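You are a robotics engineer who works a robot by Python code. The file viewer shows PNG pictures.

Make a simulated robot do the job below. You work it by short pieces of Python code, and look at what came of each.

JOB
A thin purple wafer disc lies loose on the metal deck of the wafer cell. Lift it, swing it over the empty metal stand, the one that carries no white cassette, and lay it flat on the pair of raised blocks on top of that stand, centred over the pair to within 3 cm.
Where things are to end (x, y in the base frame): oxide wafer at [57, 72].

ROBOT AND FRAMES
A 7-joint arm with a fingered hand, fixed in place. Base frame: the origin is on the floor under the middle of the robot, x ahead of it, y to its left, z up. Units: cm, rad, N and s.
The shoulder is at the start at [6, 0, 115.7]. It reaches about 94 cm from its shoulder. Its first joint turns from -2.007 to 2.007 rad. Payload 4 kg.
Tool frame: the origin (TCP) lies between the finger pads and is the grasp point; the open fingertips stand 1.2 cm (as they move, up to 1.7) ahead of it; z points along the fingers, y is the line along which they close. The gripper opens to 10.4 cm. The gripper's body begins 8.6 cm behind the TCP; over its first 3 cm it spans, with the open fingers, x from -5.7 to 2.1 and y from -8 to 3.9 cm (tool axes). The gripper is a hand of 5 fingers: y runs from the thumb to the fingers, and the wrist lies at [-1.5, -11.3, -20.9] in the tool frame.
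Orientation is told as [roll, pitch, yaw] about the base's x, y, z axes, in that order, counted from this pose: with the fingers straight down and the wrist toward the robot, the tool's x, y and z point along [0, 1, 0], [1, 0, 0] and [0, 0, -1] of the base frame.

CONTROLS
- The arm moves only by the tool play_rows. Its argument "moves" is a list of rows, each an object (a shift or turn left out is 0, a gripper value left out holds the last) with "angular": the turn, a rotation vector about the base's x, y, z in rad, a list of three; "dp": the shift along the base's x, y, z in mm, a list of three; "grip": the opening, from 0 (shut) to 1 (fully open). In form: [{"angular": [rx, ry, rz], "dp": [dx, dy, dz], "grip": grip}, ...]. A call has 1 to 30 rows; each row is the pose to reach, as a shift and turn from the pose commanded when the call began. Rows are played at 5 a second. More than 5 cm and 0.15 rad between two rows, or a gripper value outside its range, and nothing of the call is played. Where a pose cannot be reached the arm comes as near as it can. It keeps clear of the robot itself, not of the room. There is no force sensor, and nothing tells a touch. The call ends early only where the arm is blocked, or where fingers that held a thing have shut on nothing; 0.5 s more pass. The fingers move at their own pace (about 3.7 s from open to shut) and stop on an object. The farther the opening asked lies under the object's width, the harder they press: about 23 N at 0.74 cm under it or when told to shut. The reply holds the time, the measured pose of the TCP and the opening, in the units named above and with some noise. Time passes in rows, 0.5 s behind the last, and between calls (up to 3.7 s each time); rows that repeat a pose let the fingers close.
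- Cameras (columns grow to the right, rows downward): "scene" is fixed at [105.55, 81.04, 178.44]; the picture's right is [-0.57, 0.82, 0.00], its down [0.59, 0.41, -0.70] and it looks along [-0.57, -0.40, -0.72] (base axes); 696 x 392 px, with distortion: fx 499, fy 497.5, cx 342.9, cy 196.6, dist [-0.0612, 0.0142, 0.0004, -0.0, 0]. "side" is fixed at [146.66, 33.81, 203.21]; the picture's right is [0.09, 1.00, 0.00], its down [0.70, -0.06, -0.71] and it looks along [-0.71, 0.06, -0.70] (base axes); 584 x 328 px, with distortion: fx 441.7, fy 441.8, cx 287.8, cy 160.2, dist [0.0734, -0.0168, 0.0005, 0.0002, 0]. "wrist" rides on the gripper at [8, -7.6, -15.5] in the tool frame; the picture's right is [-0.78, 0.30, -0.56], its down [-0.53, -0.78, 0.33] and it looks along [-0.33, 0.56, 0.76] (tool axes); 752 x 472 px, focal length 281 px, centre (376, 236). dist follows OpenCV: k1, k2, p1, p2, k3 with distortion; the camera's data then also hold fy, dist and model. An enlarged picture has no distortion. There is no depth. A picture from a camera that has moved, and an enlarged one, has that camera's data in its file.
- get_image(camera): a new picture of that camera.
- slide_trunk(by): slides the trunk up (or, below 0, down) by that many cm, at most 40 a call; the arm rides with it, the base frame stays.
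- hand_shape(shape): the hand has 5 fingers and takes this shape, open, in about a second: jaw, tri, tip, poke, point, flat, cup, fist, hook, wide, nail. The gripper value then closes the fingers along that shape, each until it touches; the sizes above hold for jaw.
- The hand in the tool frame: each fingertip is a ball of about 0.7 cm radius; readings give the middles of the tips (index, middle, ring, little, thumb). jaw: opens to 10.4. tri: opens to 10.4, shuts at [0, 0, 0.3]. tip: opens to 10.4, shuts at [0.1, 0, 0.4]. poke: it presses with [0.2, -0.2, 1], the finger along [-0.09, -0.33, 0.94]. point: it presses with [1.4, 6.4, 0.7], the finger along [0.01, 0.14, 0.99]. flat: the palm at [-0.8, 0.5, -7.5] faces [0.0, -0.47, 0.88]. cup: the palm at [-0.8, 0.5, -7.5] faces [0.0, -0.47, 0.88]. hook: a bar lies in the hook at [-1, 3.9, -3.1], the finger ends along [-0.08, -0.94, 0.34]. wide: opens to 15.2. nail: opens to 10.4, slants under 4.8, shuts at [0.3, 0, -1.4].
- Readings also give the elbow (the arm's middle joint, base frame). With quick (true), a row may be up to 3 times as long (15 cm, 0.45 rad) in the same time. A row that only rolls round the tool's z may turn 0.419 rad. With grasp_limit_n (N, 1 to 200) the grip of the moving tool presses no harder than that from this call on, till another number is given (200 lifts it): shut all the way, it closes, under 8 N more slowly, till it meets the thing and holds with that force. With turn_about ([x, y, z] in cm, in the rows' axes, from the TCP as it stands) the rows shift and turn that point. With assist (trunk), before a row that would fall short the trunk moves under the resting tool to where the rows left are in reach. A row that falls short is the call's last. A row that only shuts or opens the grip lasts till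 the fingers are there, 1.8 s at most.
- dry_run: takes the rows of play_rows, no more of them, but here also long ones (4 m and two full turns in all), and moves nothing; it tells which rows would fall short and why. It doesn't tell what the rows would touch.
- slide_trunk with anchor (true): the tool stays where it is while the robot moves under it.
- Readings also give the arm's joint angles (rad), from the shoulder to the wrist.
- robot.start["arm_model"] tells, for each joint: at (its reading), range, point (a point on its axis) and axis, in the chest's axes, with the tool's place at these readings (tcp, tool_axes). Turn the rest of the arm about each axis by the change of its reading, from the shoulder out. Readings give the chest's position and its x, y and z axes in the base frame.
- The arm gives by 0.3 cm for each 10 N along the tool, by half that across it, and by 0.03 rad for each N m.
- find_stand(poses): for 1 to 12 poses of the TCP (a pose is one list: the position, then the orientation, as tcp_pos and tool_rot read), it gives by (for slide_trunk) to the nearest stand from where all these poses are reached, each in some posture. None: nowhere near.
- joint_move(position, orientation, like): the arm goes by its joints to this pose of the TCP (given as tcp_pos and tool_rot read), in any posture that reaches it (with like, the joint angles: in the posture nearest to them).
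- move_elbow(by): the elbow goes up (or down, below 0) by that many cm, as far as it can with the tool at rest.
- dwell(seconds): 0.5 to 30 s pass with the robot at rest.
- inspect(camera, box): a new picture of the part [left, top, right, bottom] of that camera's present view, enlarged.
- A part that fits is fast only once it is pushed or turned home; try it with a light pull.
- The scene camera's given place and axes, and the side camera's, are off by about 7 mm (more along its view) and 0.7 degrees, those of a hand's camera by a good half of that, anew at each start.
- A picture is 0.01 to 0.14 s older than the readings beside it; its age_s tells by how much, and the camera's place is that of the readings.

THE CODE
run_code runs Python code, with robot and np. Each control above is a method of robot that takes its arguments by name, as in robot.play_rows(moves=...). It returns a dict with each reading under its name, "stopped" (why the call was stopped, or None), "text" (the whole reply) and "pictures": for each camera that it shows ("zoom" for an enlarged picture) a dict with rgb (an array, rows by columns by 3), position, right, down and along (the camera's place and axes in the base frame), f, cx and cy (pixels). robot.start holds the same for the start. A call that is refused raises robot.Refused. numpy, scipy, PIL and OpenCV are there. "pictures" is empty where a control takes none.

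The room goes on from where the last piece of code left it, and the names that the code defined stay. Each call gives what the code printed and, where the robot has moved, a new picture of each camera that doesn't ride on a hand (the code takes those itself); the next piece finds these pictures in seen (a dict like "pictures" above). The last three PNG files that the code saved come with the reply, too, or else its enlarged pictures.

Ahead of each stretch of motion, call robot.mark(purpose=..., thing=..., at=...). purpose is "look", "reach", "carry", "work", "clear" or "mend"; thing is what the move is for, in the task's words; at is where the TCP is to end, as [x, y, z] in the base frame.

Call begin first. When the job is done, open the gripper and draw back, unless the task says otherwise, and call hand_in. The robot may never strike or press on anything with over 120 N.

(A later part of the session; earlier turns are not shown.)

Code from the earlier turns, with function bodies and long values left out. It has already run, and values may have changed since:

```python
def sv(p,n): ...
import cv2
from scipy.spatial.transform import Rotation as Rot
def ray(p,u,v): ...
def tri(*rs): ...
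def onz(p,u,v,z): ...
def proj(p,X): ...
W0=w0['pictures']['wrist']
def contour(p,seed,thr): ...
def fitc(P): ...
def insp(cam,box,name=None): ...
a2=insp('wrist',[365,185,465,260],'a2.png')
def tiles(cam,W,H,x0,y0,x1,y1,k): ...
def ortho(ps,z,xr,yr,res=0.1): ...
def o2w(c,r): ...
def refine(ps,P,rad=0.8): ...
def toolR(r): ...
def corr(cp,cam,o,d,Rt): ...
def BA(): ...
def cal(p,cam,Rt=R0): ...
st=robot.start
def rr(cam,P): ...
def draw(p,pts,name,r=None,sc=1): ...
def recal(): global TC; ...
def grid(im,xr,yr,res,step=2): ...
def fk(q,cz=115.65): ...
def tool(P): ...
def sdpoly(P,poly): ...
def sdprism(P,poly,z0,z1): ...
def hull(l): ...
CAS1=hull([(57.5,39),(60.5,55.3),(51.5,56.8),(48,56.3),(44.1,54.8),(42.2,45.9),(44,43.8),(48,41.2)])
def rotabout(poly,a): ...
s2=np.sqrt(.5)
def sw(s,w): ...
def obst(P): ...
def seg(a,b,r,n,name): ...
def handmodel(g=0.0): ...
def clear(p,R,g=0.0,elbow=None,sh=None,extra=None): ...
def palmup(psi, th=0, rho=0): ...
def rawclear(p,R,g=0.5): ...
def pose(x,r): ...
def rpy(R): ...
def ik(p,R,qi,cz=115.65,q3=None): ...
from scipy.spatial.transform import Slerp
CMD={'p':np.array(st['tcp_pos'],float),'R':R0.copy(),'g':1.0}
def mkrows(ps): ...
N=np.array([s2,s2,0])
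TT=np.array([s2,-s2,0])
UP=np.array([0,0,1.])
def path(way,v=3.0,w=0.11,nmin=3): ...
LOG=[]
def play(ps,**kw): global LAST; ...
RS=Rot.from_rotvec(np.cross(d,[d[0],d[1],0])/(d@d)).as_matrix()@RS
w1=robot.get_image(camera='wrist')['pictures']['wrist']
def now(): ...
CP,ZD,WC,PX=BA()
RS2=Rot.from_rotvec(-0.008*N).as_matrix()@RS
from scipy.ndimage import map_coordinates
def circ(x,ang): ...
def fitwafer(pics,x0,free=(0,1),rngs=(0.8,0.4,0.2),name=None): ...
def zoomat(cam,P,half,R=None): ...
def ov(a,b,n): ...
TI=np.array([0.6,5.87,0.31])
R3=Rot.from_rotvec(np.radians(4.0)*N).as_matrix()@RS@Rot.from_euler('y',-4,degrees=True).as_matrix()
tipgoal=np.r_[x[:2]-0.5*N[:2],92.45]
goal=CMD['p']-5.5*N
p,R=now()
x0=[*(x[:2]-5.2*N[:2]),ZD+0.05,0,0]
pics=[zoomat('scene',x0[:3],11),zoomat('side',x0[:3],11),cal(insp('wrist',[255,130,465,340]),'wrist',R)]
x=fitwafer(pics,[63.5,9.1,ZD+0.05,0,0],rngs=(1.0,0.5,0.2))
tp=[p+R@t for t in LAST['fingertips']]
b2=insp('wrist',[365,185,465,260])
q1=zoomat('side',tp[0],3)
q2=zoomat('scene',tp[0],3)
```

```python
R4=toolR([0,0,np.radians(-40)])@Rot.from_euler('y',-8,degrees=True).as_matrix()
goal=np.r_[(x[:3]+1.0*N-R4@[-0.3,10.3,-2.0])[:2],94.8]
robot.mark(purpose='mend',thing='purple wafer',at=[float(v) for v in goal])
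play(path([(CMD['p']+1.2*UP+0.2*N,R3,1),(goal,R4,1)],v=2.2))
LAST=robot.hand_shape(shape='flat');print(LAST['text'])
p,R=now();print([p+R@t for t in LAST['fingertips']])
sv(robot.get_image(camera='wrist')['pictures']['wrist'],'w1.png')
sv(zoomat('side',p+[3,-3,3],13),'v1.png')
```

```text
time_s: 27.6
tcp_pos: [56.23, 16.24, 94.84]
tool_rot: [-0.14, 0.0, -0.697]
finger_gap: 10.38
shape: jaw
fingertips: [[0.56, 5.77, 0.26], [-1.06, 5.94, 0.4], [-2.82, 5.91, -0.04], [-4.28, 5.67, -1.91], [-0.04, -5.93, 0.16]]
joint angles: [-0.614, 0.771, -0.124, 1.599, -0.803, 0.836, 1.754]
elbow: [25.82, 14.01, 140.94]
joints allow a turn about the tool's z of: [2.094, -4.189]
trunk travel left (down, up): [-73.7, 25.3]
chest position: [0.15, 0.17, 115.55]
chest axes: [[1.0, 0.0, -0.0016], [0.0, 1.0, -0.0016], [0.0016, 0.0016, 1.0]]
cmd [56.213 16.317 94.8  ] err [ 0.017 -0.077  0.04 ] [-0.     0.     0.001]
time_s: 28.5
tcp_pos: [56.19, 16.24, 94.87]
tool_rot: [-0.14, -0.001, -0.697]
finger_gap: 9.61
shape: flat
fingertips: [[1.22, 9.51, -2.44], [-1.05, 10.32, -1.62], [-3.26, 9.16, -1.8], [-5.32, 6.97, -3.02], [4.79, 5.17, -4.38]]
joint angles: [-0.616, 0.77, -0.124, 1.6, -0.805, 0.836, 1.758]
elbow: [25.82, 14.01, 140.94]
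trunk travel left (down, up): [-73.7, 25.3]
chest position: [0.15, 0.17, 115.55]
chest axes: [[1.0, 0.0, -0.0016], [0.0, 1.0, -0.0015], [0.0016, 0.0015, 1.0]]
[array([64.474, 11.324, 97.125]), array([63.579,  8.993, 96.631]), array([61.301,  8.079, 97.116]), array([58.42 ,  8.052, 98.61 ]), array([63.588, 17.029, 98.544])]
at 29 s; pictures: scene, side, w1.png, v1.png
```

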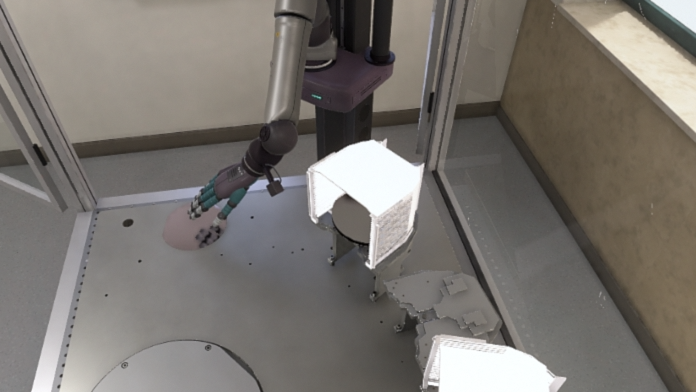

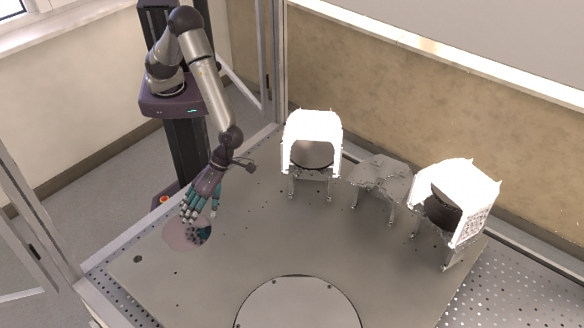

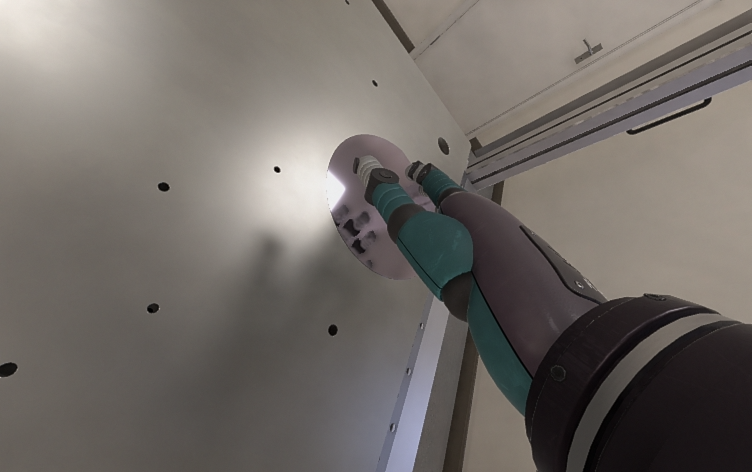

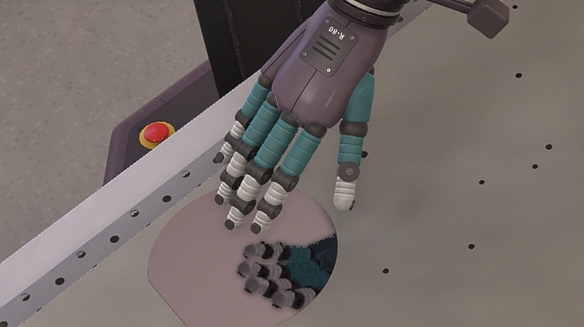

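```python
TM=np.array(LAST['fingertips'][1])
R5=toolR([0,np.radians(-8),np.radians(-27)])@Rot.from_euler('y',-10,degrees=True).as_matrix()
print([(R5@t)[2] for t in LAST['fingertips']])
g0=np.r_[x[:2]-0.2*N[:2],92.45]-R5@TM
robot.mark(purpose='work',thing='purple wafer',at=[float(v) for v in g0-5.2*N])
ps=path([(g0+1.0*UP,R5,1),(g0,R5,1)],v=1.2)
sav=dict(CMD);CMD.update(p=g0,R=R5);ps+=path([(g0-2.5*N,R5,1)],v=0.8);CMD.update(sav)
play(ps)
p,R=now();print([p+R@t for t in LAST['fingertips']])
xprev=x.copy()
def findwafer(x,dirn,lo,hi,pics):
    ang=np.radians(np.arange(0,360,4));best=[]
    for d in np.arange(lo,hi,0.2):
        xx=x.copy();xx[:3]+=d*dirn;sc=0
        for pc in pics:
            im=cv2.GaussianBlur(pc['rgb'].astype(np.float32),(0,0),1.0);m=np.clip(((im[...,0]+im[...,2])/2-im[...,1])/(im.mean(2)+10),-0.02,0.08)
            P=circ(xx,ang)
            for k,sg in ((0.96,1),(1.04,-1)):
                uv=proj(pc,xx[:3]+(P-xx[:3])*k);sc+=sg*map_coordinates(m,[uv[:,1],uv[:,0]],order=1).sum()
        best.append((sc,d))
    xx=x.copy();xx[:3]+=max(best)[1]*dirn;return xx
pics=[zoomat('scene',x[:3]-1.5*N,11),zoomat('side',x[:3]-1.5*N,11)]
x=fitwafer(pics,findwafer(x,-N,-0.4,3.2,pics),name='v');print('s',(x[0]+x[1])*s2,'moved',(xprev-x)[:3]@N)
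```

```text
[np.float64(3.493292889416362), np.float64(3.196684907808077), np.float64(3.590812094233264), np.float64(4.830029868362184), np.float64(4.167324617691254)]
time_s: 32.1
tcp_pos: [52.82, 12.31, 89.52]
tool_rot: [-0.176, -0.138, -0.469]
finger_gap: 0.0
shape: flat
fingertips: [[1.18, 9.58, -2.42], [-0.98, 10.64, -1.88], [-3.21, 9.69, -2.42], [-5.4, 7.35, -3.3], [4.04, 5.61, -4.73]]
joint angles: [-0.805, 0.838, -0.34, 1.881, -1.262, 0.532, 2.171]
elbow: [23.72, 18.84, 138.9]
joints allow a turn about the tool's z of: [2.618, -0.349]
trunk travel left (down, up): [-73.7, 25.3]
chest position: [0.13, 0.18, 115.56]
chest axes: [[1.0, 0.0, -0.0014], [0.0, 1.0, -0.0016], [0.0014, 0.0016, 1.0]]
cmd [52.932 12.263 89.253] err [-0.112  0.047  0.267] [-0.001  0.002  0.002]
[array([61.734,  9.571, 92.993]), array([61.685,  7.105, 92.987]), array([59.783,  5.714, 93.77 ]), array([56.657,  5.053, 94.686]), array([59.464, 14.331, 94.204])]
fit [63.374  8.971 91.924  0.     0.   ] [80, 90] med 0.018
s 51.1556717085144 moved 0.009970837055912271
at 32 s; pictures: scene, side, v0.png, v1.png
```

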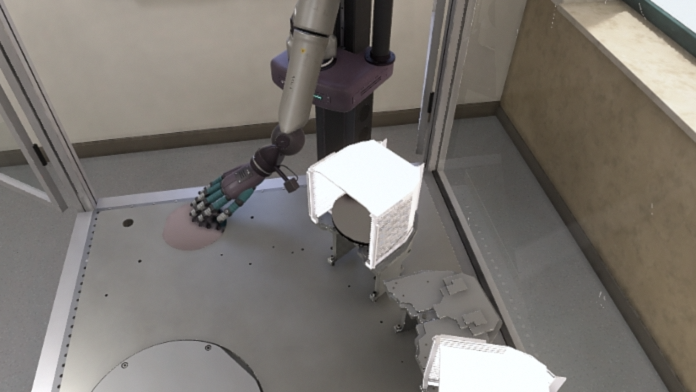

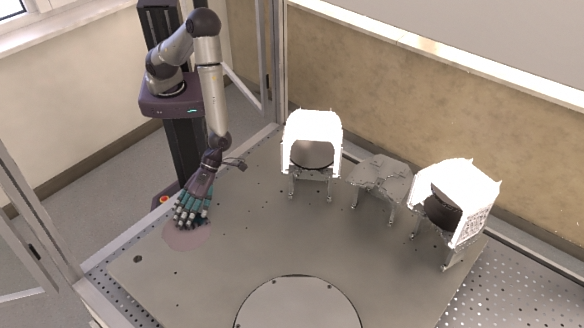

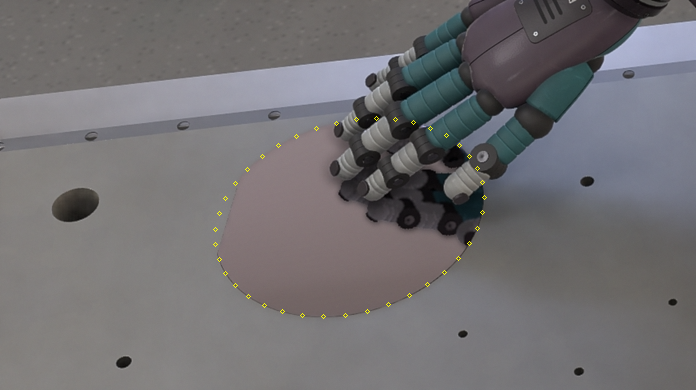

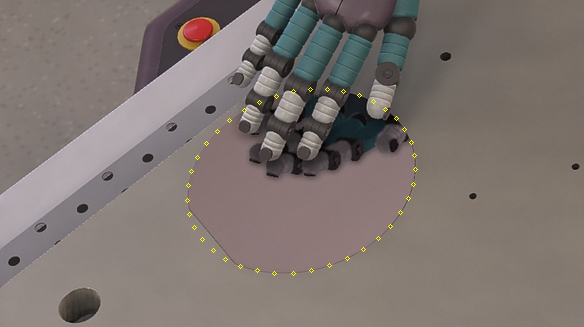

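```python
g0=CMD['p']+1.8*N-0.62*UP+0.4*TT
robot.mark(purpose='work',thing='purple wafer',at=[float(v) for v in g0-5.0*N])
ps=path([(g0+0.55*UP,R5,1),(g0,R5,1)],v=1.0)
sav=dict(CMD);CMD.update(p=g0,R=R5);ps+=path([(g0-2.0*N,R5,1)],v=0.7);CMD.update(sav)
play(ps)
p,R=now();print([p+R@t for t in LAST['fingertips']])
xprev=x.copy()
pics=[zoomat('scene',x[:3]-1.5*N,11),zoomat('side',x[:3]-1.5*N,11)]
x=fitwafer(pics,findwafer(x,-N,-0.4,3.2,pics),name='v');print('s',(x[0]+x[1])*s2,'moved',(xprev-x)[:3]@N)
```

```text
time_s: 35.1
tcp_pos: [53.02, 11.79, 88.9]
tool_rot: [-0.18, -0.143, -0.469]
finger_gap: 0.0
shape: flat
fingertips: [[1.23, 9.93, -2.87], [-1.17, 10.67, -2.0], [-3.21, 9.69, -2.42], [-5.4, 7.35, -3.3], [4.04, 5.61, -4.73]]
joint angles: [-0.815, 0.859, -0.363, 1.883, -1.285, 0.513, 2.204]
elbow: [24.31, 19.29, 138.6]
joints allow a turn about the tool's z of: [2.618, -0.349]
trunk travel left (down, up): [-73.7, 25.3]
chest position: [0.12, 0.18, 115.56]
chest axes: [[1.0, 0.0, -0.0013], [0.0, 1.0, -0.0016], [0.0013, 0.0016, 1.0]]
cmd [53.073 11.839 88.633] err [-0.053 -0.049  0.267] [-0.006 -0.001  0.001]
[array([62.236,  9.053, 92.892]), array([61.805,  6.449, 92.576]), array([59.968,  5.215, 93.206]), array([56.839,  4.561, 94.118]), array([59.653, 13.834, 93.59 ])]
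fit [62.275  7.645 91.924  0.     0.   ] [65, 78] med 0.018
s 49.441432183405546 moved 1.714239525108852
at 35 s; pictures: scene, side, v0.png, v1.png
```

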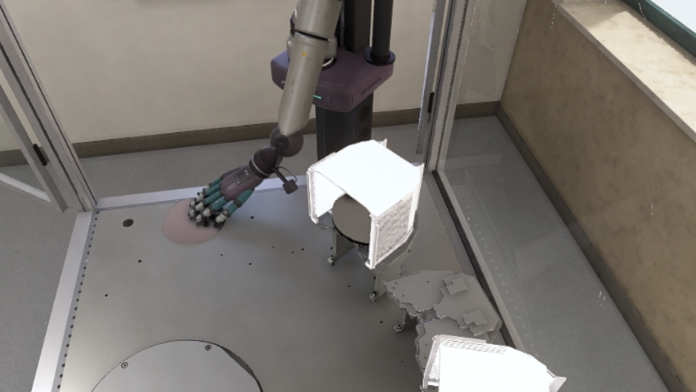

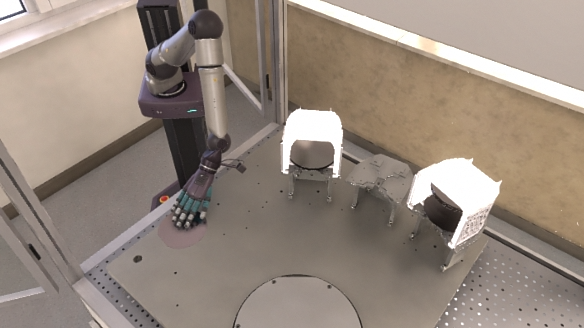

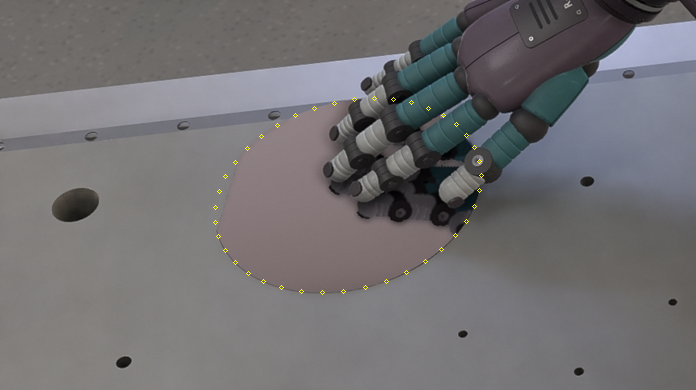

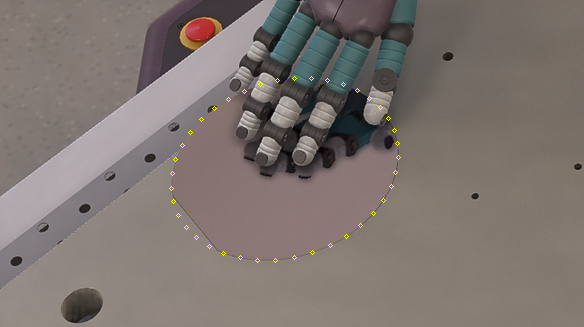

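```python
goal=CMD['p']-3.3*N-0.03*UP
robot.mark(purpose='work',thing='purple wafer',at=[float(v) for v in goal])
play(path([(goal,R5,1)],v=0.7))
p,R=now();print([p+R@t for t in LAST['fingertips']])
xprev=x.copy()
pics=[zoomat('scene',x[:3]-3*N,11),zoomat('side',x[:3]-3*N,11)]
x=fitwafer(pics,findwafer(x,-N,-0.4,4,pics),name='v');print('s',(x[0]+x[1])*s2,'moved',(xprev-x)[:3]@N)
sv(robot.get_image(camera='wrist')['pictures']['wrist'],'w1.png')
```

```text
time_s: 37.4
tcp_pos: [50.71, 9.48, 88.92]
tool_rot: [-0.178, -0.15, -0.467]
finger_gap: 9.6
shape: flat
fingertips: [[1.28, 9.67, -2.56], [-1.21, 10.62, -1.91], [-3.21, 9.69, -2.42], [-5.39, 7.04, -3.14], [4.04, 5.61, -4.73]]
joint angles: [-0.866, 0.841, -0.435, 1.991, -1.403, 0.456, 2.351]
elbow: [22.61, 19.87, 139.07]
joints allow a turn about the tool's z of: [2.793, -0.175]
trunk travel left (down, up): [-73.7, 25.3]
chest position: [0.16, 0.07, 115.72]
chest axes: [[1.0, 0.0, -0.0011], [0.0, 1.0, -0.0016], [0.0011, 0.0016, 1.0]]
cmd [50.74   9.506 88.603] err [-0.03  -0.026  0.317] [-0.008 -0.008  0.004]
[array([59.713,  6.859, 92.632]), array([59.423,  4.132, 92.578]), array([57.642,  2.927, 93.285]), array([54.248,  2.378, 93.971]), array([57.304, 11.546, 93.654])]
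fit [60.017  5.432 91.924  0.     0.   ] [56, 76] med 0.007
s 46.2796402551269 moved 3.161791928278643
at 38 s; pictures: scene, side, v0.png, v1.png, w1.png
```

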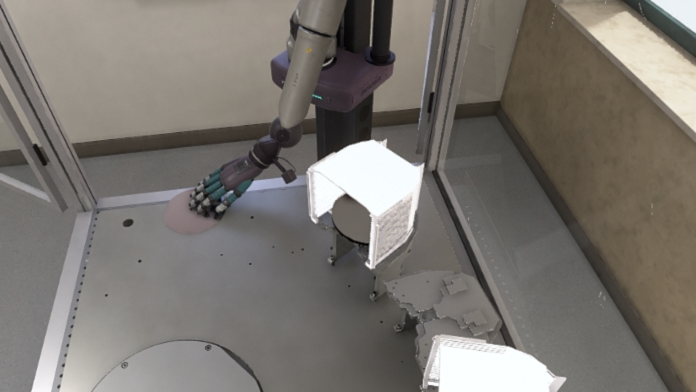

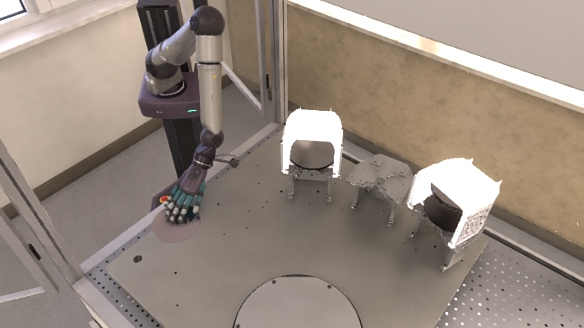

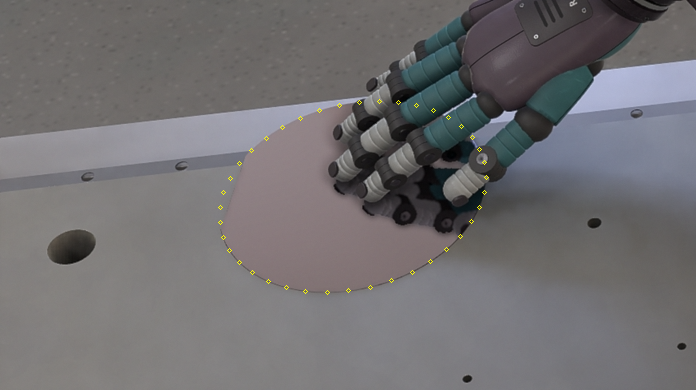

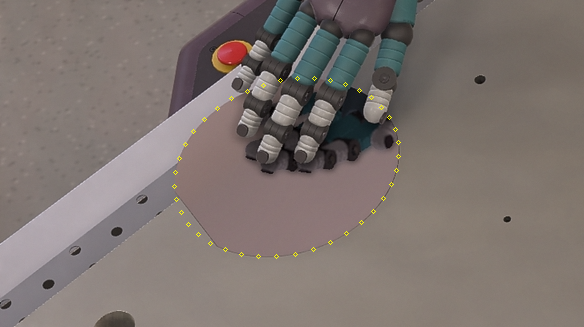

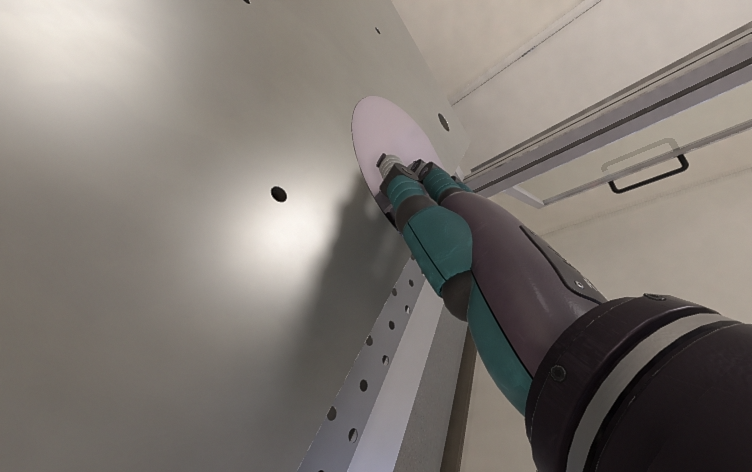

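```python
XW=x.copy()
def jac(q,cz):
    p0,Rr,_=fk(q,cz);J=np.zeros((6,7))
    for i in range(7):
        d=np.zeros(7);d[i]=1e-5;p1,R1,_=fk(q+d,cz);J[:,i]=np.r_[(p1-p0)/100,Rot.from_matrix(R1@Rr.T).as_rotvec()]/1e-5
    return p0,Rr,J
def track(ps,q,cz=115.65,Wt=np.ones(7)):
    out=[];q=np.array(q,float)
    for pp,RR,_ in ps:
        for it in range(12):
            p0,Rr,J=jac(q,cz);e=np.r_[(pp-p0)/100,Rot.from_matrix(RR@Rr.T).as_rotvec()]
            if np.linalg.norm(e)<1e-4: break
            Jw=J*Wt;dq=Wt*(Jw.T@np.linalg.solve(Jw@Jw.T+1e-5*np.eye(6),e));q=q+dq*min(1,0.15/np.abs(dq).max())
        out.append(q.copy())
    return np.array(out)
def lin(a,b,n):
    sl=Slerp([0,1],Rot.from_matrix(np.array([a[1],b[1]])));return [(a[0]+(b[0]-a[0])*t,sl(t).as_matrix(),1) for t in np.linspace(0,1,n+1)[1:]]
prev=robot.start
for L in LOG:
    q=track(lin((np.array(prev['tcp_pos']),toolR(prev['tool_rot'])),(np.array(L['tcp_pos']),toolR(L['tool_rot'])),8),prev['joint angles'])[-1]
    print(q-np.array(L['joint angles']),L['joint angles'][2]);prev=L
def pathfrom(start,way,**kw):
    sav=dict(CMD);CMD.update(p=start[0],R=start[1],g=start[2])
    try: return path(way,**kw)
    finally: CMD.update(sav)
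for psi in (25,40):
    RG=palmup(psi,5);hd=np.array([np.cos(np.radians(psi)),np.sin(np.radians(psi)),0])
    PG=np.r_[XW[:2],91.9]-6.6*hd
    a=path([(CMD['p']+2*UP,R5,1),(CMD['p']+[0,-2,9],toolR([-0.3,-0.2,-0.4]),1)])
    b=pathfrom(a[-1],[(PG-5*hd+4*UP,palmup(psi,12,-10),.3),(PG-4*hd,RG,.3),(PG,RG,.3)])
    c=pathfrom(b[-1],[(PG+4*UP,palmup(psi),0),(np.array([52,18,114]),palmup(psi),0),(np.array([50,35,129]),palmup(29),0),(np.array([49.6,58,130]),palmup(29),0),(np.array([49.6,67.8,120]),palmup(29,0,-5),0),(np.array([49.6,67.8,107.7]),palmup(29,0,-5),0)])
    Q=track(a+b+c,LAST['joint angles']);print(psi,len(a),len(b),len(c));print(Q[::3])
```

```text
[ 0.008  0.027  0.03  -0.046 -0.027  0.024 -0.007] -0.082
[ 0.002  0.019  0.005 -0.03  -0.002  0.012 -0.011] -0.086
[-0.014  0.013 -0.027 -0.019  0.028  0.003 -0.014] -0.08
[ 0.01   0.007  0.017 -0.013 -0.009  0.014  0.001] -0.162
[-0.007  0.01  -0.01  -0.012  0.009  0.004 -0.006] -0.066
[ 0.005  0.009  0.01  -0.014 -0.003  0.01  -0.003] -0.103
[ 0.01   0.008  0.015 -0.013 -0.007  0.009  0.001] -0.124
[-0.018  0.006 -0.019 -0.007  0.033 -0.006 -0.023] -0.34
[ 0.012  0.001  0.016 -0.011  0.013  0.015 -0.02 ] -0.363
[ 0.007  0.001  0.012 -0.008  0.013  0.009 -0.016] -0.435
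25 7 35 37
[[-0.85   0.836 -0.419  1.98  -1.37   0.46   2.31 ]
 [-0.829  0.678 -0.395  2.007 -1.274  0.554  2.086]
 [-0.842  0.608 -0.406  2.021 -1.273  0.636  1.966]
 [-0.784  0.609 -0.365  1.965 -1.092  0.7    1.897]
 [-0.665  0.616 -0.303  1.856 -0.8    0.827  1.831]
 [-0.548  0.627 -0.264  1.764 -0.56   0.935  1.825]
 [-0.432  0.633 -0.239  1.7   -0.345  1.015  1.854]
 [-0.313  0.629 -0.221  1.674 -0.14   1.057  1.9  ]
 [-0.192  0.613 -0.203  1.694  0.065  1.053  1.945]
 [-0.064  0.584 -0.177  1.765  0.283  0.993  1.962]
 [ 0.082  0.545 -0.124  1.892  0.542  0.865  1.901]
 [ 0.287  0.516  0.019  2.081  0.94   0.639  1.618]
 [ 0.506  0.579  0.255  2.288  1.932  0.454  0.611]
 [ 0.269  0.808  0.087  2.255  2.496  0.735 -0.003]
 [ 0.249  0.806  0.105  2.213  2.514  0.704  0.016]
 [ 0.286  0.609  0.157  2.285  2.459  0.667  0.11 ]
 [ 0.174  0.349  0.252  2.328  2.577  0.461  0.216]
 [-0.042  0.167  0.28   2.287  2.853  0.233  0.173]
 [-1.389  0.069 -0.912  2.164  3.71  -0.014 -0.506]
 [-2.142  0.237 -1.639  1.985  3.638 -0.269 -0.281]
 [-2.018  0.408 -1.494  1.77   3.686 -0.438 -0.157]
 [-1.866  0.617 -1.352  1.531  3.758 -0.554 -0.017]
 [-1.735  0.816 -1.293  1.223  3.797 -0.699  0.151]
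 [-1.586  1.004 -1.258  0.872  3.833 -0.823  0.347]
 [-1.516  1.165 -1.223  0.726  3.881 -0.774  0.495]
 [-1.556  1.267 -1.18   0.845  3.918 -0.605  0.498]
 [-1.563  1.327 -1.158  0.873  3.936 -0.533  0.511]]
40 7 33 38
[[-0.85   0.836 -0.419  1.98  -1.37   0.46   2.31 ]
 [-0.829  0.678 -0.395  2.007 -1.274  0.554  2.086]
 [-0.842  0.608 -0.406  2.021 -1.273  0.636  1.966]
 [-0.778  0.607 -0.368  1.967 -1.097  0.691  1.895]
 [-0.645  0.612 -0.305  1.861 -0.805  0.804  1.814]
 [-0.513  0.621 -0.262  1.768 -0.562  0.906  1.788]
 [-0.38   0.629 -0.232  1.699 -0.343  0.985  1.793]
 [-0.244  0.631 -0.206  1.666 -0.132  1.032  1.812]
 [-0.101  0.623 -0.178  1.675  0.081  1.035  1.825]
 [ 0.058  0.607 -0.136  1.737  0.312  0.984  1.795]
 [ 0.251  0.591 -0.05   1.859  0.598  0.859  1.649]
 [ 0.521  0.617  0.148  2.034  1.029  0.651  1.218]
 [ 0.765  0.862  0.382  2.127  1.768  0.503  0.18 ]
 [ 0.677  0.901  0.416  2.062  1.887  0.455  0.137]
 [ 0.741  0.821  0.462  2.103  1.823  0.518  0.209]
 [ 0.726  0.569  0.583  2.195  1.8    0.454  0.442]
 [ 0.646  0.365  0.72   2.245  1.89   0.358  0.615]
 [ 0.616  0.192  0.909  2.209  1.72   0.23   1.04 ]
 [ 0.416  0.011  0.887  2.095  0.777  0.17   2.27 ]
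 [ 0.337  0.034  1.069  1.897 -0.537  0.357  3.75 ]
 [-0.055  0.279  1.007  1.675 -1.061  0.664  4.231]
 [-0.376  0.505  0.935  1.415 -1.245  0.88   4.319]
 [-0.651  0.723  0.876  1.076 -1.339  1.031  4.27 ]
 [-0.844  0.937  0.826  0.791 -1.408  1.037  4.266]
 [-0.891  1.065  0.77   0.775 -1.481  0.937  4.401]
 [-0.892  1.142  0.693  0.864 -1.583  0.84   4.586]]
at 38 s; pictures: none, as the robot has not moved
```

```python
wq=cal(robot.get_image(camera='wrist')['pictures']['wrist'],'wrist',now()[1])
for pc,uv in ((wq,(750,30)),(cal(W0,'wrist'),(750,195)),(cal(w1,'wrist',toolR(LOG[0]['tool_rot'])),(750,185))):
    o,d=ray(pc,*uv);t=np.linalg.norm(np.array([72.5,-23])-o[:2])/np.linalg.norm(d[:2]);print('post seen up to',o+t*d)
psi=33
RG=palmup(psi,5);hd=np.array([np.cos(np.radians(psi)),np.sin(np.radians(psi)),0])
PG=np.r_[XW[:2],91.9]-6.6*hd
Rmid=Slerp([0,1],Rot.from_matrix(np.array([R5,RG])))
a=path([(CMD['p']+1.5*UP,R5,1),(CMD['p']+[0,-2.5,10],Rmid(0.15).as_matrix(),1)],w=0.13)
PRE=PG-4*hd+1.5*UP
b=pathfrom(a[-1],[(PG-5*hd+[0,1.5,8],Rmid(0.65).as_matrix(),.4),(PRE,RG,.28)],w=0.135)
print(len(a),len(b));Q=track(a+b,LAST['joint angles']);print(np.abs(np.diff(Q,axis=0)).max(0),Q[-1])
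for (pp,RR,g),q in list(zip(a+b,Q))[len(a)-1::2]:
    pts=fk(q)[2];cl=clear(pp,RR,min(1,g+0.15)*10.4,pts[3],pts[1]);print(pp,round(g,2),cl['deck'],cl['sheet'],cl['postR'],cl['cas1'],pts[5])
print(robot.dry_run(moves=mkrows((a+b)[1::2]+[b[-1]]))['text'])
```

```text
post seen up to [ 74.246 -21.996 121.04 ]
post seen up to [ 71.797 -23.595 140.755]
post seen up to [ 72.636 -23.005 124.728]
8 20
[0.149 0.147 0.112 0.016 0.136 0.082 0.085] [ 1.259  1.212  1.005  2.232  0.367 -0.246  1.36 ]
[50.74   7.006 98.603] 1.0 (5.48, 'fing') (10.84, 'fing') (25.17, 'fing') (20.31, 'cam') [ 40.574  12.217 119.55 ]
[50.659  6.42  98.835] 0.95 (5.67, 'fing') (10.75, 'fing') (24.84, 'fing') (21.91, 'cam') [ 40.664  10.71  120.07 ]
[50.489  4.902 99.324] 0.81 (6.33, 'fing') (10.38, 'fing') (23.83, 'fing') (26.54, 'cam') [ 40.734   6.619 121.031]
[50.373  3.415 99.657] 0.67 (7.15, 'fing') (9.81, 'fing') (23.33, 'fing') (31.83, 'cam') [ 40.5     2.389 121.355]
[50.312  2.133 99.832] 0.55 (7.86, 'fing') (9.38, 'fing') (23.2, 'fing') (33.53, 'thumb') [ 39.953  -1.392 121.035]
[50.29   1.123 99.894] 0.45 (8.37, 'fing') (9.12, 'fing') (22.88, 'cam') (34.92, 'thumb') [ 39.136  -4.497 120.223]
[50.296  0.493 99.837] 0.39 (8.59, 'fing') (8.84, 'fing') (20.95, 'cam') (36.0, 'thumb') [ 38.112  -6.717 119.042]
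[50.448  0.075 98.607] 0.33 (7.95, 'fing') (7.29, 'fing') (20.3, 'cam') (37.05, 'thumb') [ 36.843  -8.473 116.246]
[50.716 -0.206 96.493] 0.3 (6.97, 'fing') (4.97, 'fing') (20.94, 'cam') (38.13, 'thumb') [ 35.417  -9.63  112.191]
[51.012 -0.33  94.245] 0.28 (6.2, 'fing') (2.39, 'fing') (22.37, 'cam') (39.15, 'thumb') [ 34.103  -9.966 108.048]
[51.127 -0.341 93.4  ] 0.28 (5.92, 'fing') (1.47, 'fing') (23.02, 'cam') (39.52, 'thumb') [ 33.648  -9.899 106.529]
every row is in reach
fingertips at the last pose, as now bent (base frame): [[48.9, -3.2, 84.2], [48.0, -1.0, 83.1], [46.5, 0.5, 84.0], [44.8, 2.0, 86.5], [48.8, -6.6, 88.3]]
at 38 s; pictures: scene, side
```

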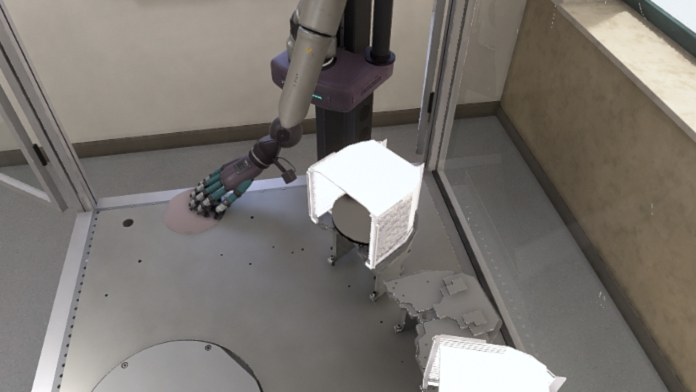

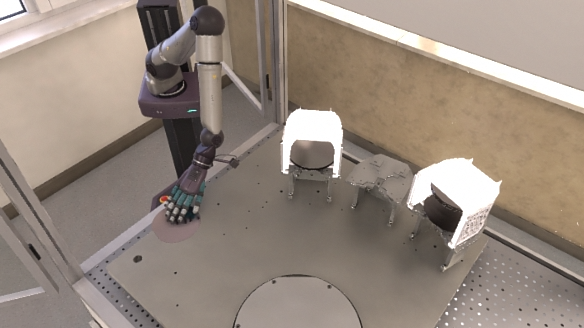

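```python
robot.mark(purpose='reach',thing='purple wafer',at=[float(v) for v in PG])
play(a)
LAST=robot.hand_shape(shape='jaw');print(LAST['fingertips'],LAST['tcp_pos'])
PRE=PG-4*hd+1.8*UP
b=path([(PG-5*hd+[0,1.5,8],Rmid(0.65).as_matrix(),.33),(PRE,RG,.27)],w=0.135)
play(b)
p,R=now();print([p+R@t for t in LAST['fingertips']])
pics=[zoomat('scene',XW[:3]-6*hd,14),zoomat('side',XW[:3]-6*hd,14),zoomat('wrist',XW[:3]-3*hd,12)]
x=fitwafer(pics,XW,name='v');print('s',(x[0]+x[1])*s2)
```

```text
time_s: 39.7
tcp_pos: [50.62, 7.07, 98.64]
tool_rot: [0.066, 0.013, -0.733]
finger_gap: 9.6
shape: flat
fingertips: [[1.17, 9.57, -2.38], [-1.21, 10.62, -1.91], [-3.21, 9.69, -2.42], [-5.4, 7.36, -3.39], [4.04, 5.61, -4.73]]
joint angles: [-0.607, 0.457, -0.311, 2.042, -0.955, 0.478, 1.932]
elbow: [18.55, 8.65, 147.28]
joints allow a turn about the tool's z of: [2.793, -0.349]
trunk travel left (down, up): [-73.7, 25.3]
chest position: [0.16, 0.02, 115.72]
chest axes: [[1.0, 0.0, -0.0012], [0.0, 1.0, -0.0011], [0.0012, 0.0011, 1.0]]
cmd [50.74   7.006 98.603] err [-0.12   0.064  0.037] [-0.004  0.001  0.003]
[[0.62, 6.1, 0.23], [-1.1, 5.99, 0.45], [-2.77, 6.17, -0.08], [-4.5, 5.92, -2.14], [0.89, -5.26, 0.39]] [50.63, 7.06, 98.64]
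time_s: 46.3
tcp_pos: [51.0, -0.44, 93.71]
tool_rot: [-0.006, 1.485, -2.573]
finger_gap: 2.82
shape: jaw
fingertips: [[0.54, 2.14, 0.33], [-1.11, 2.12, 0.41], [-2.68, 2.16, -0.01], [-4.29, 2.41, -1.23], [0.0, -2.2, 0.25]]
joint angles: [1.269, 1.203, 1.012, 2.241, 0.375, -0.244, 1.358]
elbow: [15.8, -31.11, 128.18]
joints allow a turn about the tool's z of: [3.316, -6.283]
trunk travel left (down, up): [-73.7, 25.3]
chest position: [0.2, 0.05, 115.64]
chest axes: [[1.0, 0.0, -0.001], [0.0, 1.0, 0.0004], [0.001, -0.0004, 1.0]]
cmd [51.127 -0.341 93.7  ] err [-0.127 -0.099  0.01 ] [ 0.001 -0.001 -0.001]
[array([51.415, -0.813, 91.549]), array([50.587,  0.616, 91.563]), array([49.379,  1.705, 91.56 ]), array([47.466,  2.384, 91.416]), array([51.368, -0.203, 95.88 ])]
fit [59.935  5.412 91.924  0.     0.   ] [77, 84, 89] med 0.035
s 46.20729598209313
at 46 s; pictures: scene, side, v0.png, v1.png, v2.png
```

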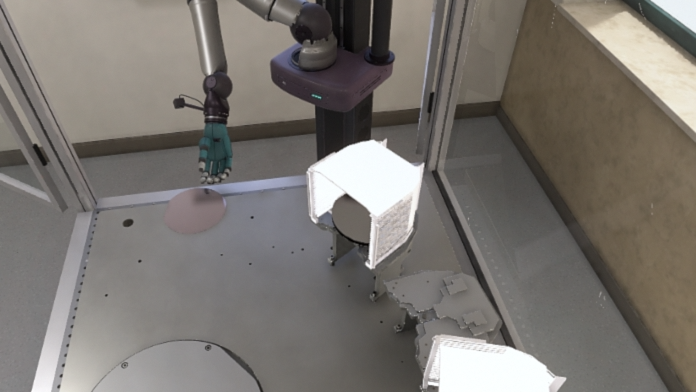

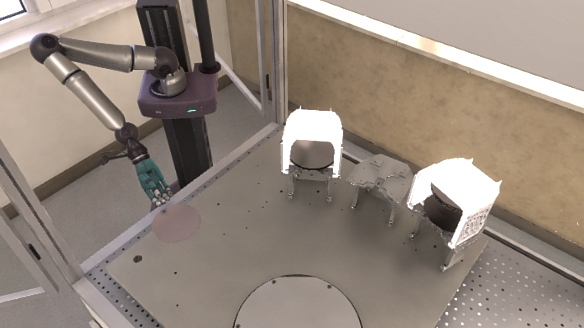

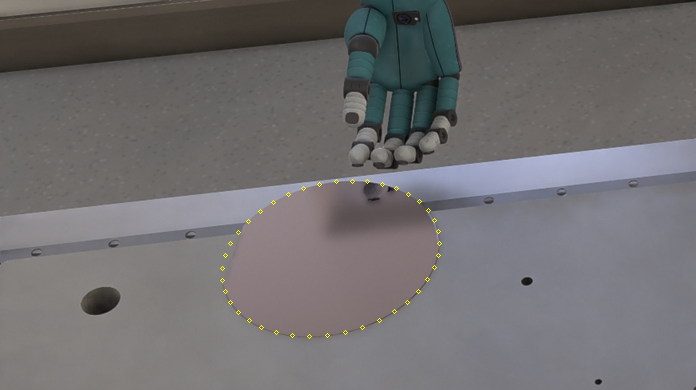

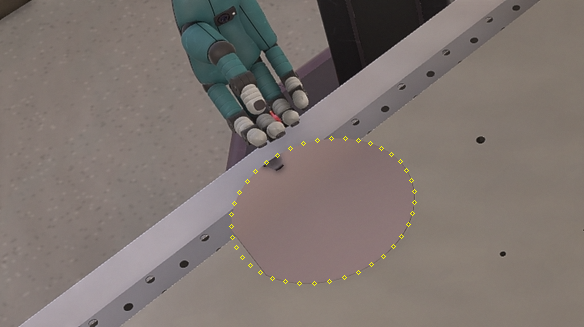

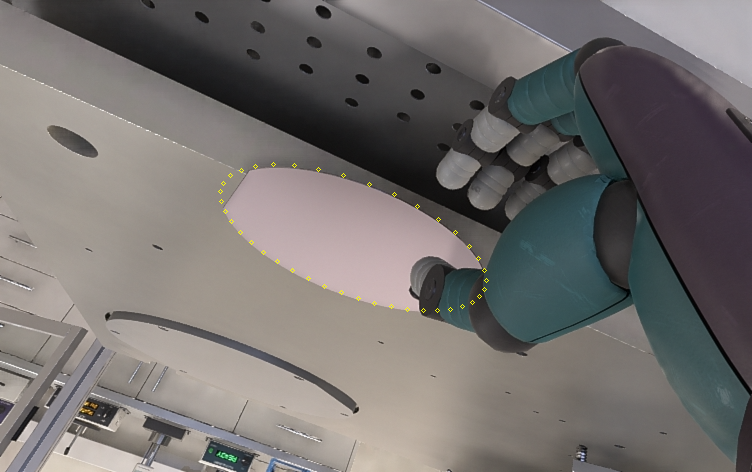

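```python
XW=np.r_[59.97,5.42,XW[2:]]
PG=np.r_[XW[:2],91.92]-6.55*hd+[0.1,0.08,0]
robot.mark(purpose='reach',thing='purple wafer',at=[float(v) for v in PG])
play(path([(PG-2.6*hd+0.4*UP,RG,.27),(PG,RG,.2)],v=1.2))
p,R=now();tp=[p+R@t for t in LAST['fingertips']];print(tp,[np.linalg.norm(t[:2]-XW[:2]).round(2) for t in tp])
pics=[zoomat('scene',XW[:3]-4*hd,11),zoomat('side',XW[:3]-4*hd,11),zoomat('wrist',XW[:3]-3*hd,11)]
x=fitwafer(pics,XW,name='v');print('s',(x[0]+x[1])*s2)
```

```text
time_s: 48.3
tcp_pos: [54.61, 1.93, 92.15]
tool_rot: [-0.007, 1.484, -2.572]
finger_gap: 2.09
shape: jaw
fingertips: [[0.62, 1.76, 0.37], [-1.12, 1.86, 0.4], [-2.74, 1.73, -0.05], [-4.31, 1.97, -1.21], [-0.02, -1.83, 0.22]]
joint angles: [1.129, 1.267, 0.998, 2.142, 0.401, -0.293, 1.365]
elbow: [20.36, -30.35, 126.19]
joints allow a turn about the tool's z of: [3.316, -6.283]
trunk travel left (down, up): [-73.7, 25.3]
chest position: [0.23, 0.06, 115.64]
chest axes: [[1.0, 0.0, -0.0012], [0.0, 1.0, 0.0003], [0.0012, -0.0003, 1.0]]
cmd [54.577  1.933 91.92 ] err [ 0.033 -0.003  0.23 ] [ 0.001 -0.     0.001]
[array([55.129,  1.529, 90.364]), array([54.198,  2.999, 90.263]), array([52.948,  4.119, 90.433]), array([51.106,  4.794, 90.295]), array([54.916,  2.152, 93.954])] [np.float64(6.21), np.float64(6.26), np.float64(7.14), np.float64(8.89), np.float64(6.02)]
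fit [59.933  5.413 91.924  0.     0.   ] [82, 84, 78] med 0.024
s 46.206285407873665
at 48 s; pictures: scene, side, v0.png, v1.png, v2.png
```

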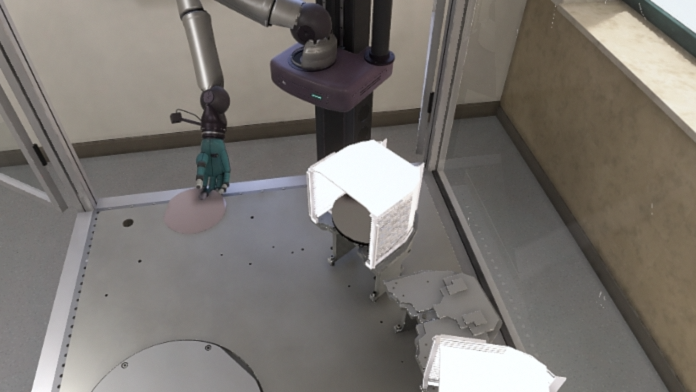

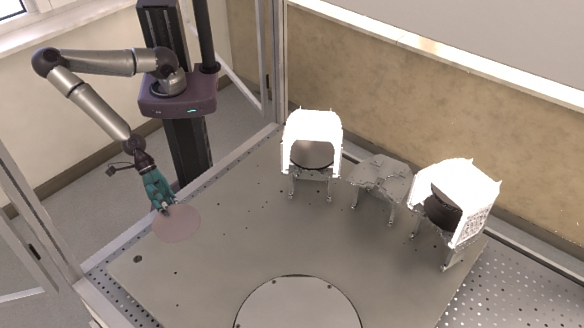

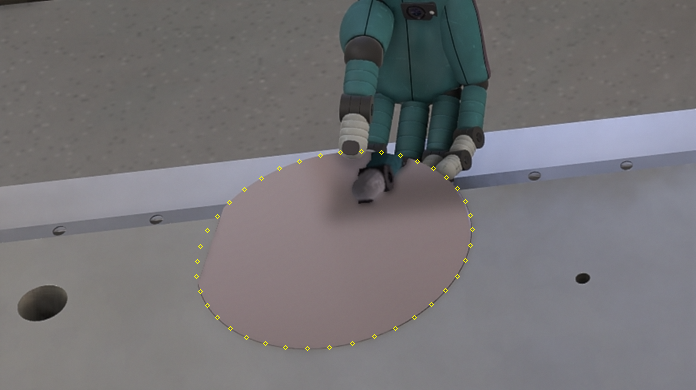

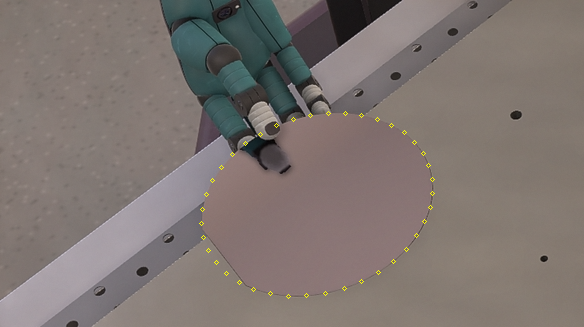

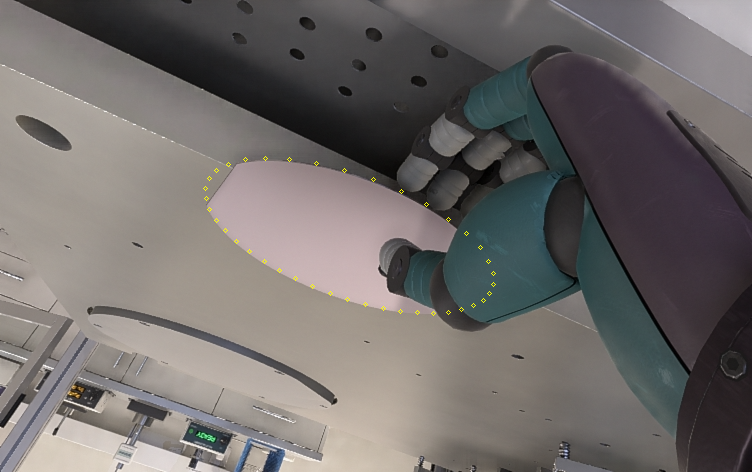

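```python
play([(CMD['p'],RG,0.1),(CMD['p'],RG,0.0),(CMD['p'],RG,0.0)],grasp_limit_n=14)
p,R=now();tp=[p+R@t for t in LAST['fingertips']];print(tp,[np.linalg.norm(t[:2]-XW[:2]).round(2) for t in tp])
pics=[zoomat('scene',XW[:3]-4*hd,11),zoomat('side',XW[:3]-4*hd,11),zoomat('wrist',XW[:3]-3*hd,11)]
x=fitwafer(pics,XW,free=range(5),name='v')
def inhand(x):
    p,R=now();n=Rot.from_rotvec([x[3],x[4],0]).apply(UP);return R.T@(x[:3]-p),R.T@n
print(inhand(x))
```

```text
time_s: 50.2
tcp_pos: [54.6, 1.94, 92.17]
tool_rot: [0.01, 1.483, -2.557]
finger_gap: 0.0
shape: jaw
fingertips: [[0.54, 0.52, 0.36], [-1.01, 0.57, 0.42], [-2.8, 0.39, -0.04], [-4.26, 0.27, -1.28], [0.04, -0.48, 0.22]]
joint angles: [1.129, 1.267, 0.998, 2.142, 0.4, -0.295, 1.365]
elbow: [20.55, -30.26, 126.21]
joints allow a turn about the tool's z of: [3.316, -6.283]
trunk travel left (down, up): [-73.7, 25.3]
chest position: [0.22, 0.06, 115.64]
chest axes: [[1.0, 0.0, -0.0011], [0.0, 1.0, 0.0003], [0.0011, -0.0003, 1.0]]
cmd [54.577  1.933 91.92 ] err [0.023 0.007 0.25 ] [-0.001 -0.    -0.001]
[array([55.157,  1.656, 91.621]), array([54.361,  2.988, 91.564]), array([53.016,  4.25 , 91.783]), array([51.195,  4.81 , 92.01 ]), array([54.841,  2.049, 92.629])] [np.float64(6.11), np.float64(6.11), np.float64(7.05), np.float64(8.8), np.float64(6.14)]
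fit [60.052  5.347 92.544  0.092 -0.041] [60, 103, 91] med 0.03
(array([ 0.103, -0.936,  6.371]), array([ 0.056, -0.984, -0.171]))
at 50 s; pictures: scene, side, v0.png, v1.png, v2.png
```

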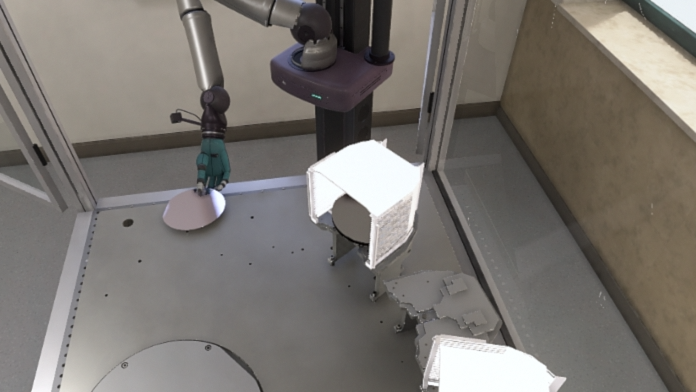

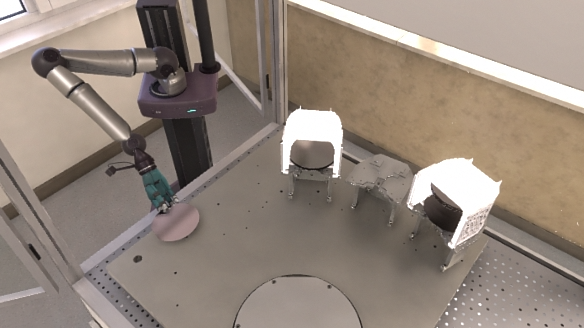

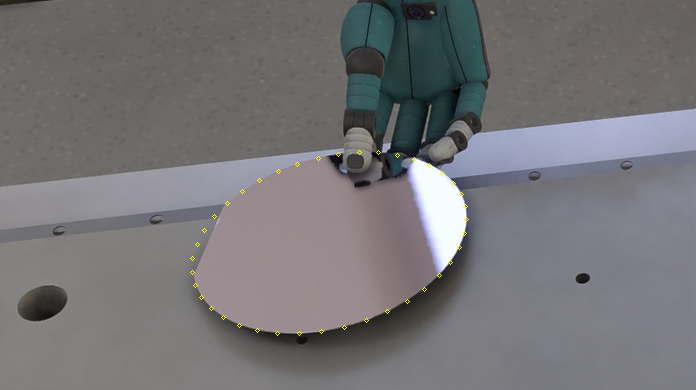

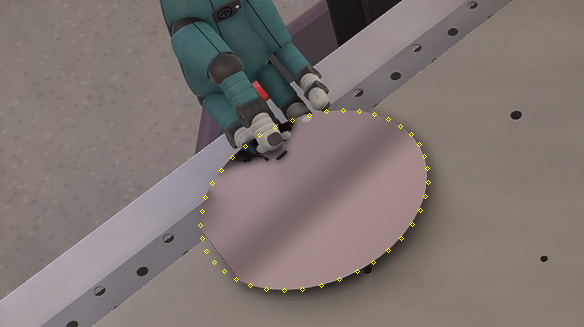

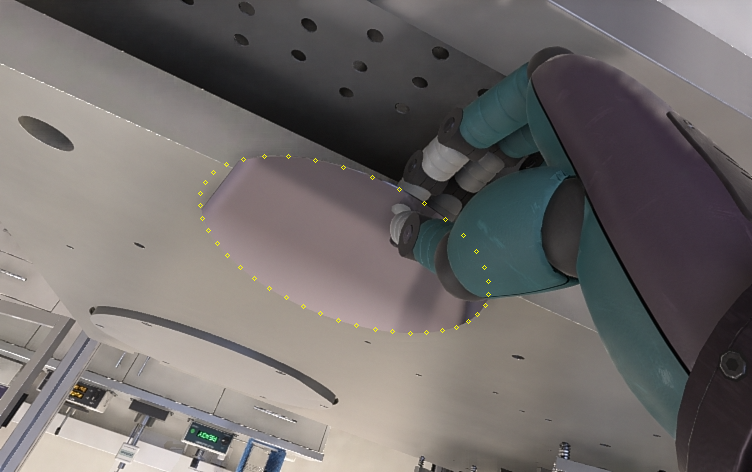

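```python
G3=cal(insp('scene',[405,135,495,205]),'scene')
def SW(P): return np.array([(P[0]+P[1])*s2,(P[1]-P[0])*s2,P[2]])
print('deck edge',[SW(onz(G3,u,v,ZD)) for u,v in [(196,233),(259,385)]])
print('mirror edge',[SW(onz(G3,u,v,ZD)) for u,v in [(436,195),(522,388)]])
print('seal',[SW(onz(G3,u,v,z)) for u,v in [(245,203),(274,198),(309,199),(326,388),(360,388),(395,388)] for z in (86.2,)])
k1=zoomat('scene',[54,88.7,118],7);k2=zoomat('side',[54,88.7,118],7)
draw(k1,[],'v0.png',sc=2);draw(k2,[],'v1.png',sc=2)
k3=zoomat('scene',[46,55.5,114],10);draw(k3,[[*c,z] for c in CAS1 for z in (107.2,114,121.1)],'v2.png',sc=2)
```

```text
deck edge [array([43.787, 18.58 , 91.874]), array([53.643, 18.619, 91.874])]
mirror edge [array([43.076, 30.459, 91.874]), array([55.676, 29.966, 91.874])]
seal [array([36.338, 23.943, 86.2  ]), array([36.215, 25.484, 86.2  ]), array([36.567, 27.192, 86.2  ]), array([49.247, 23.998, 86.2  ]), array([49.503, 25.567, 86.2  ]), array([49.766, 27.183, 86.2  ])]
at 50 s; pictures: v0.png, v1.png, v2.png
```

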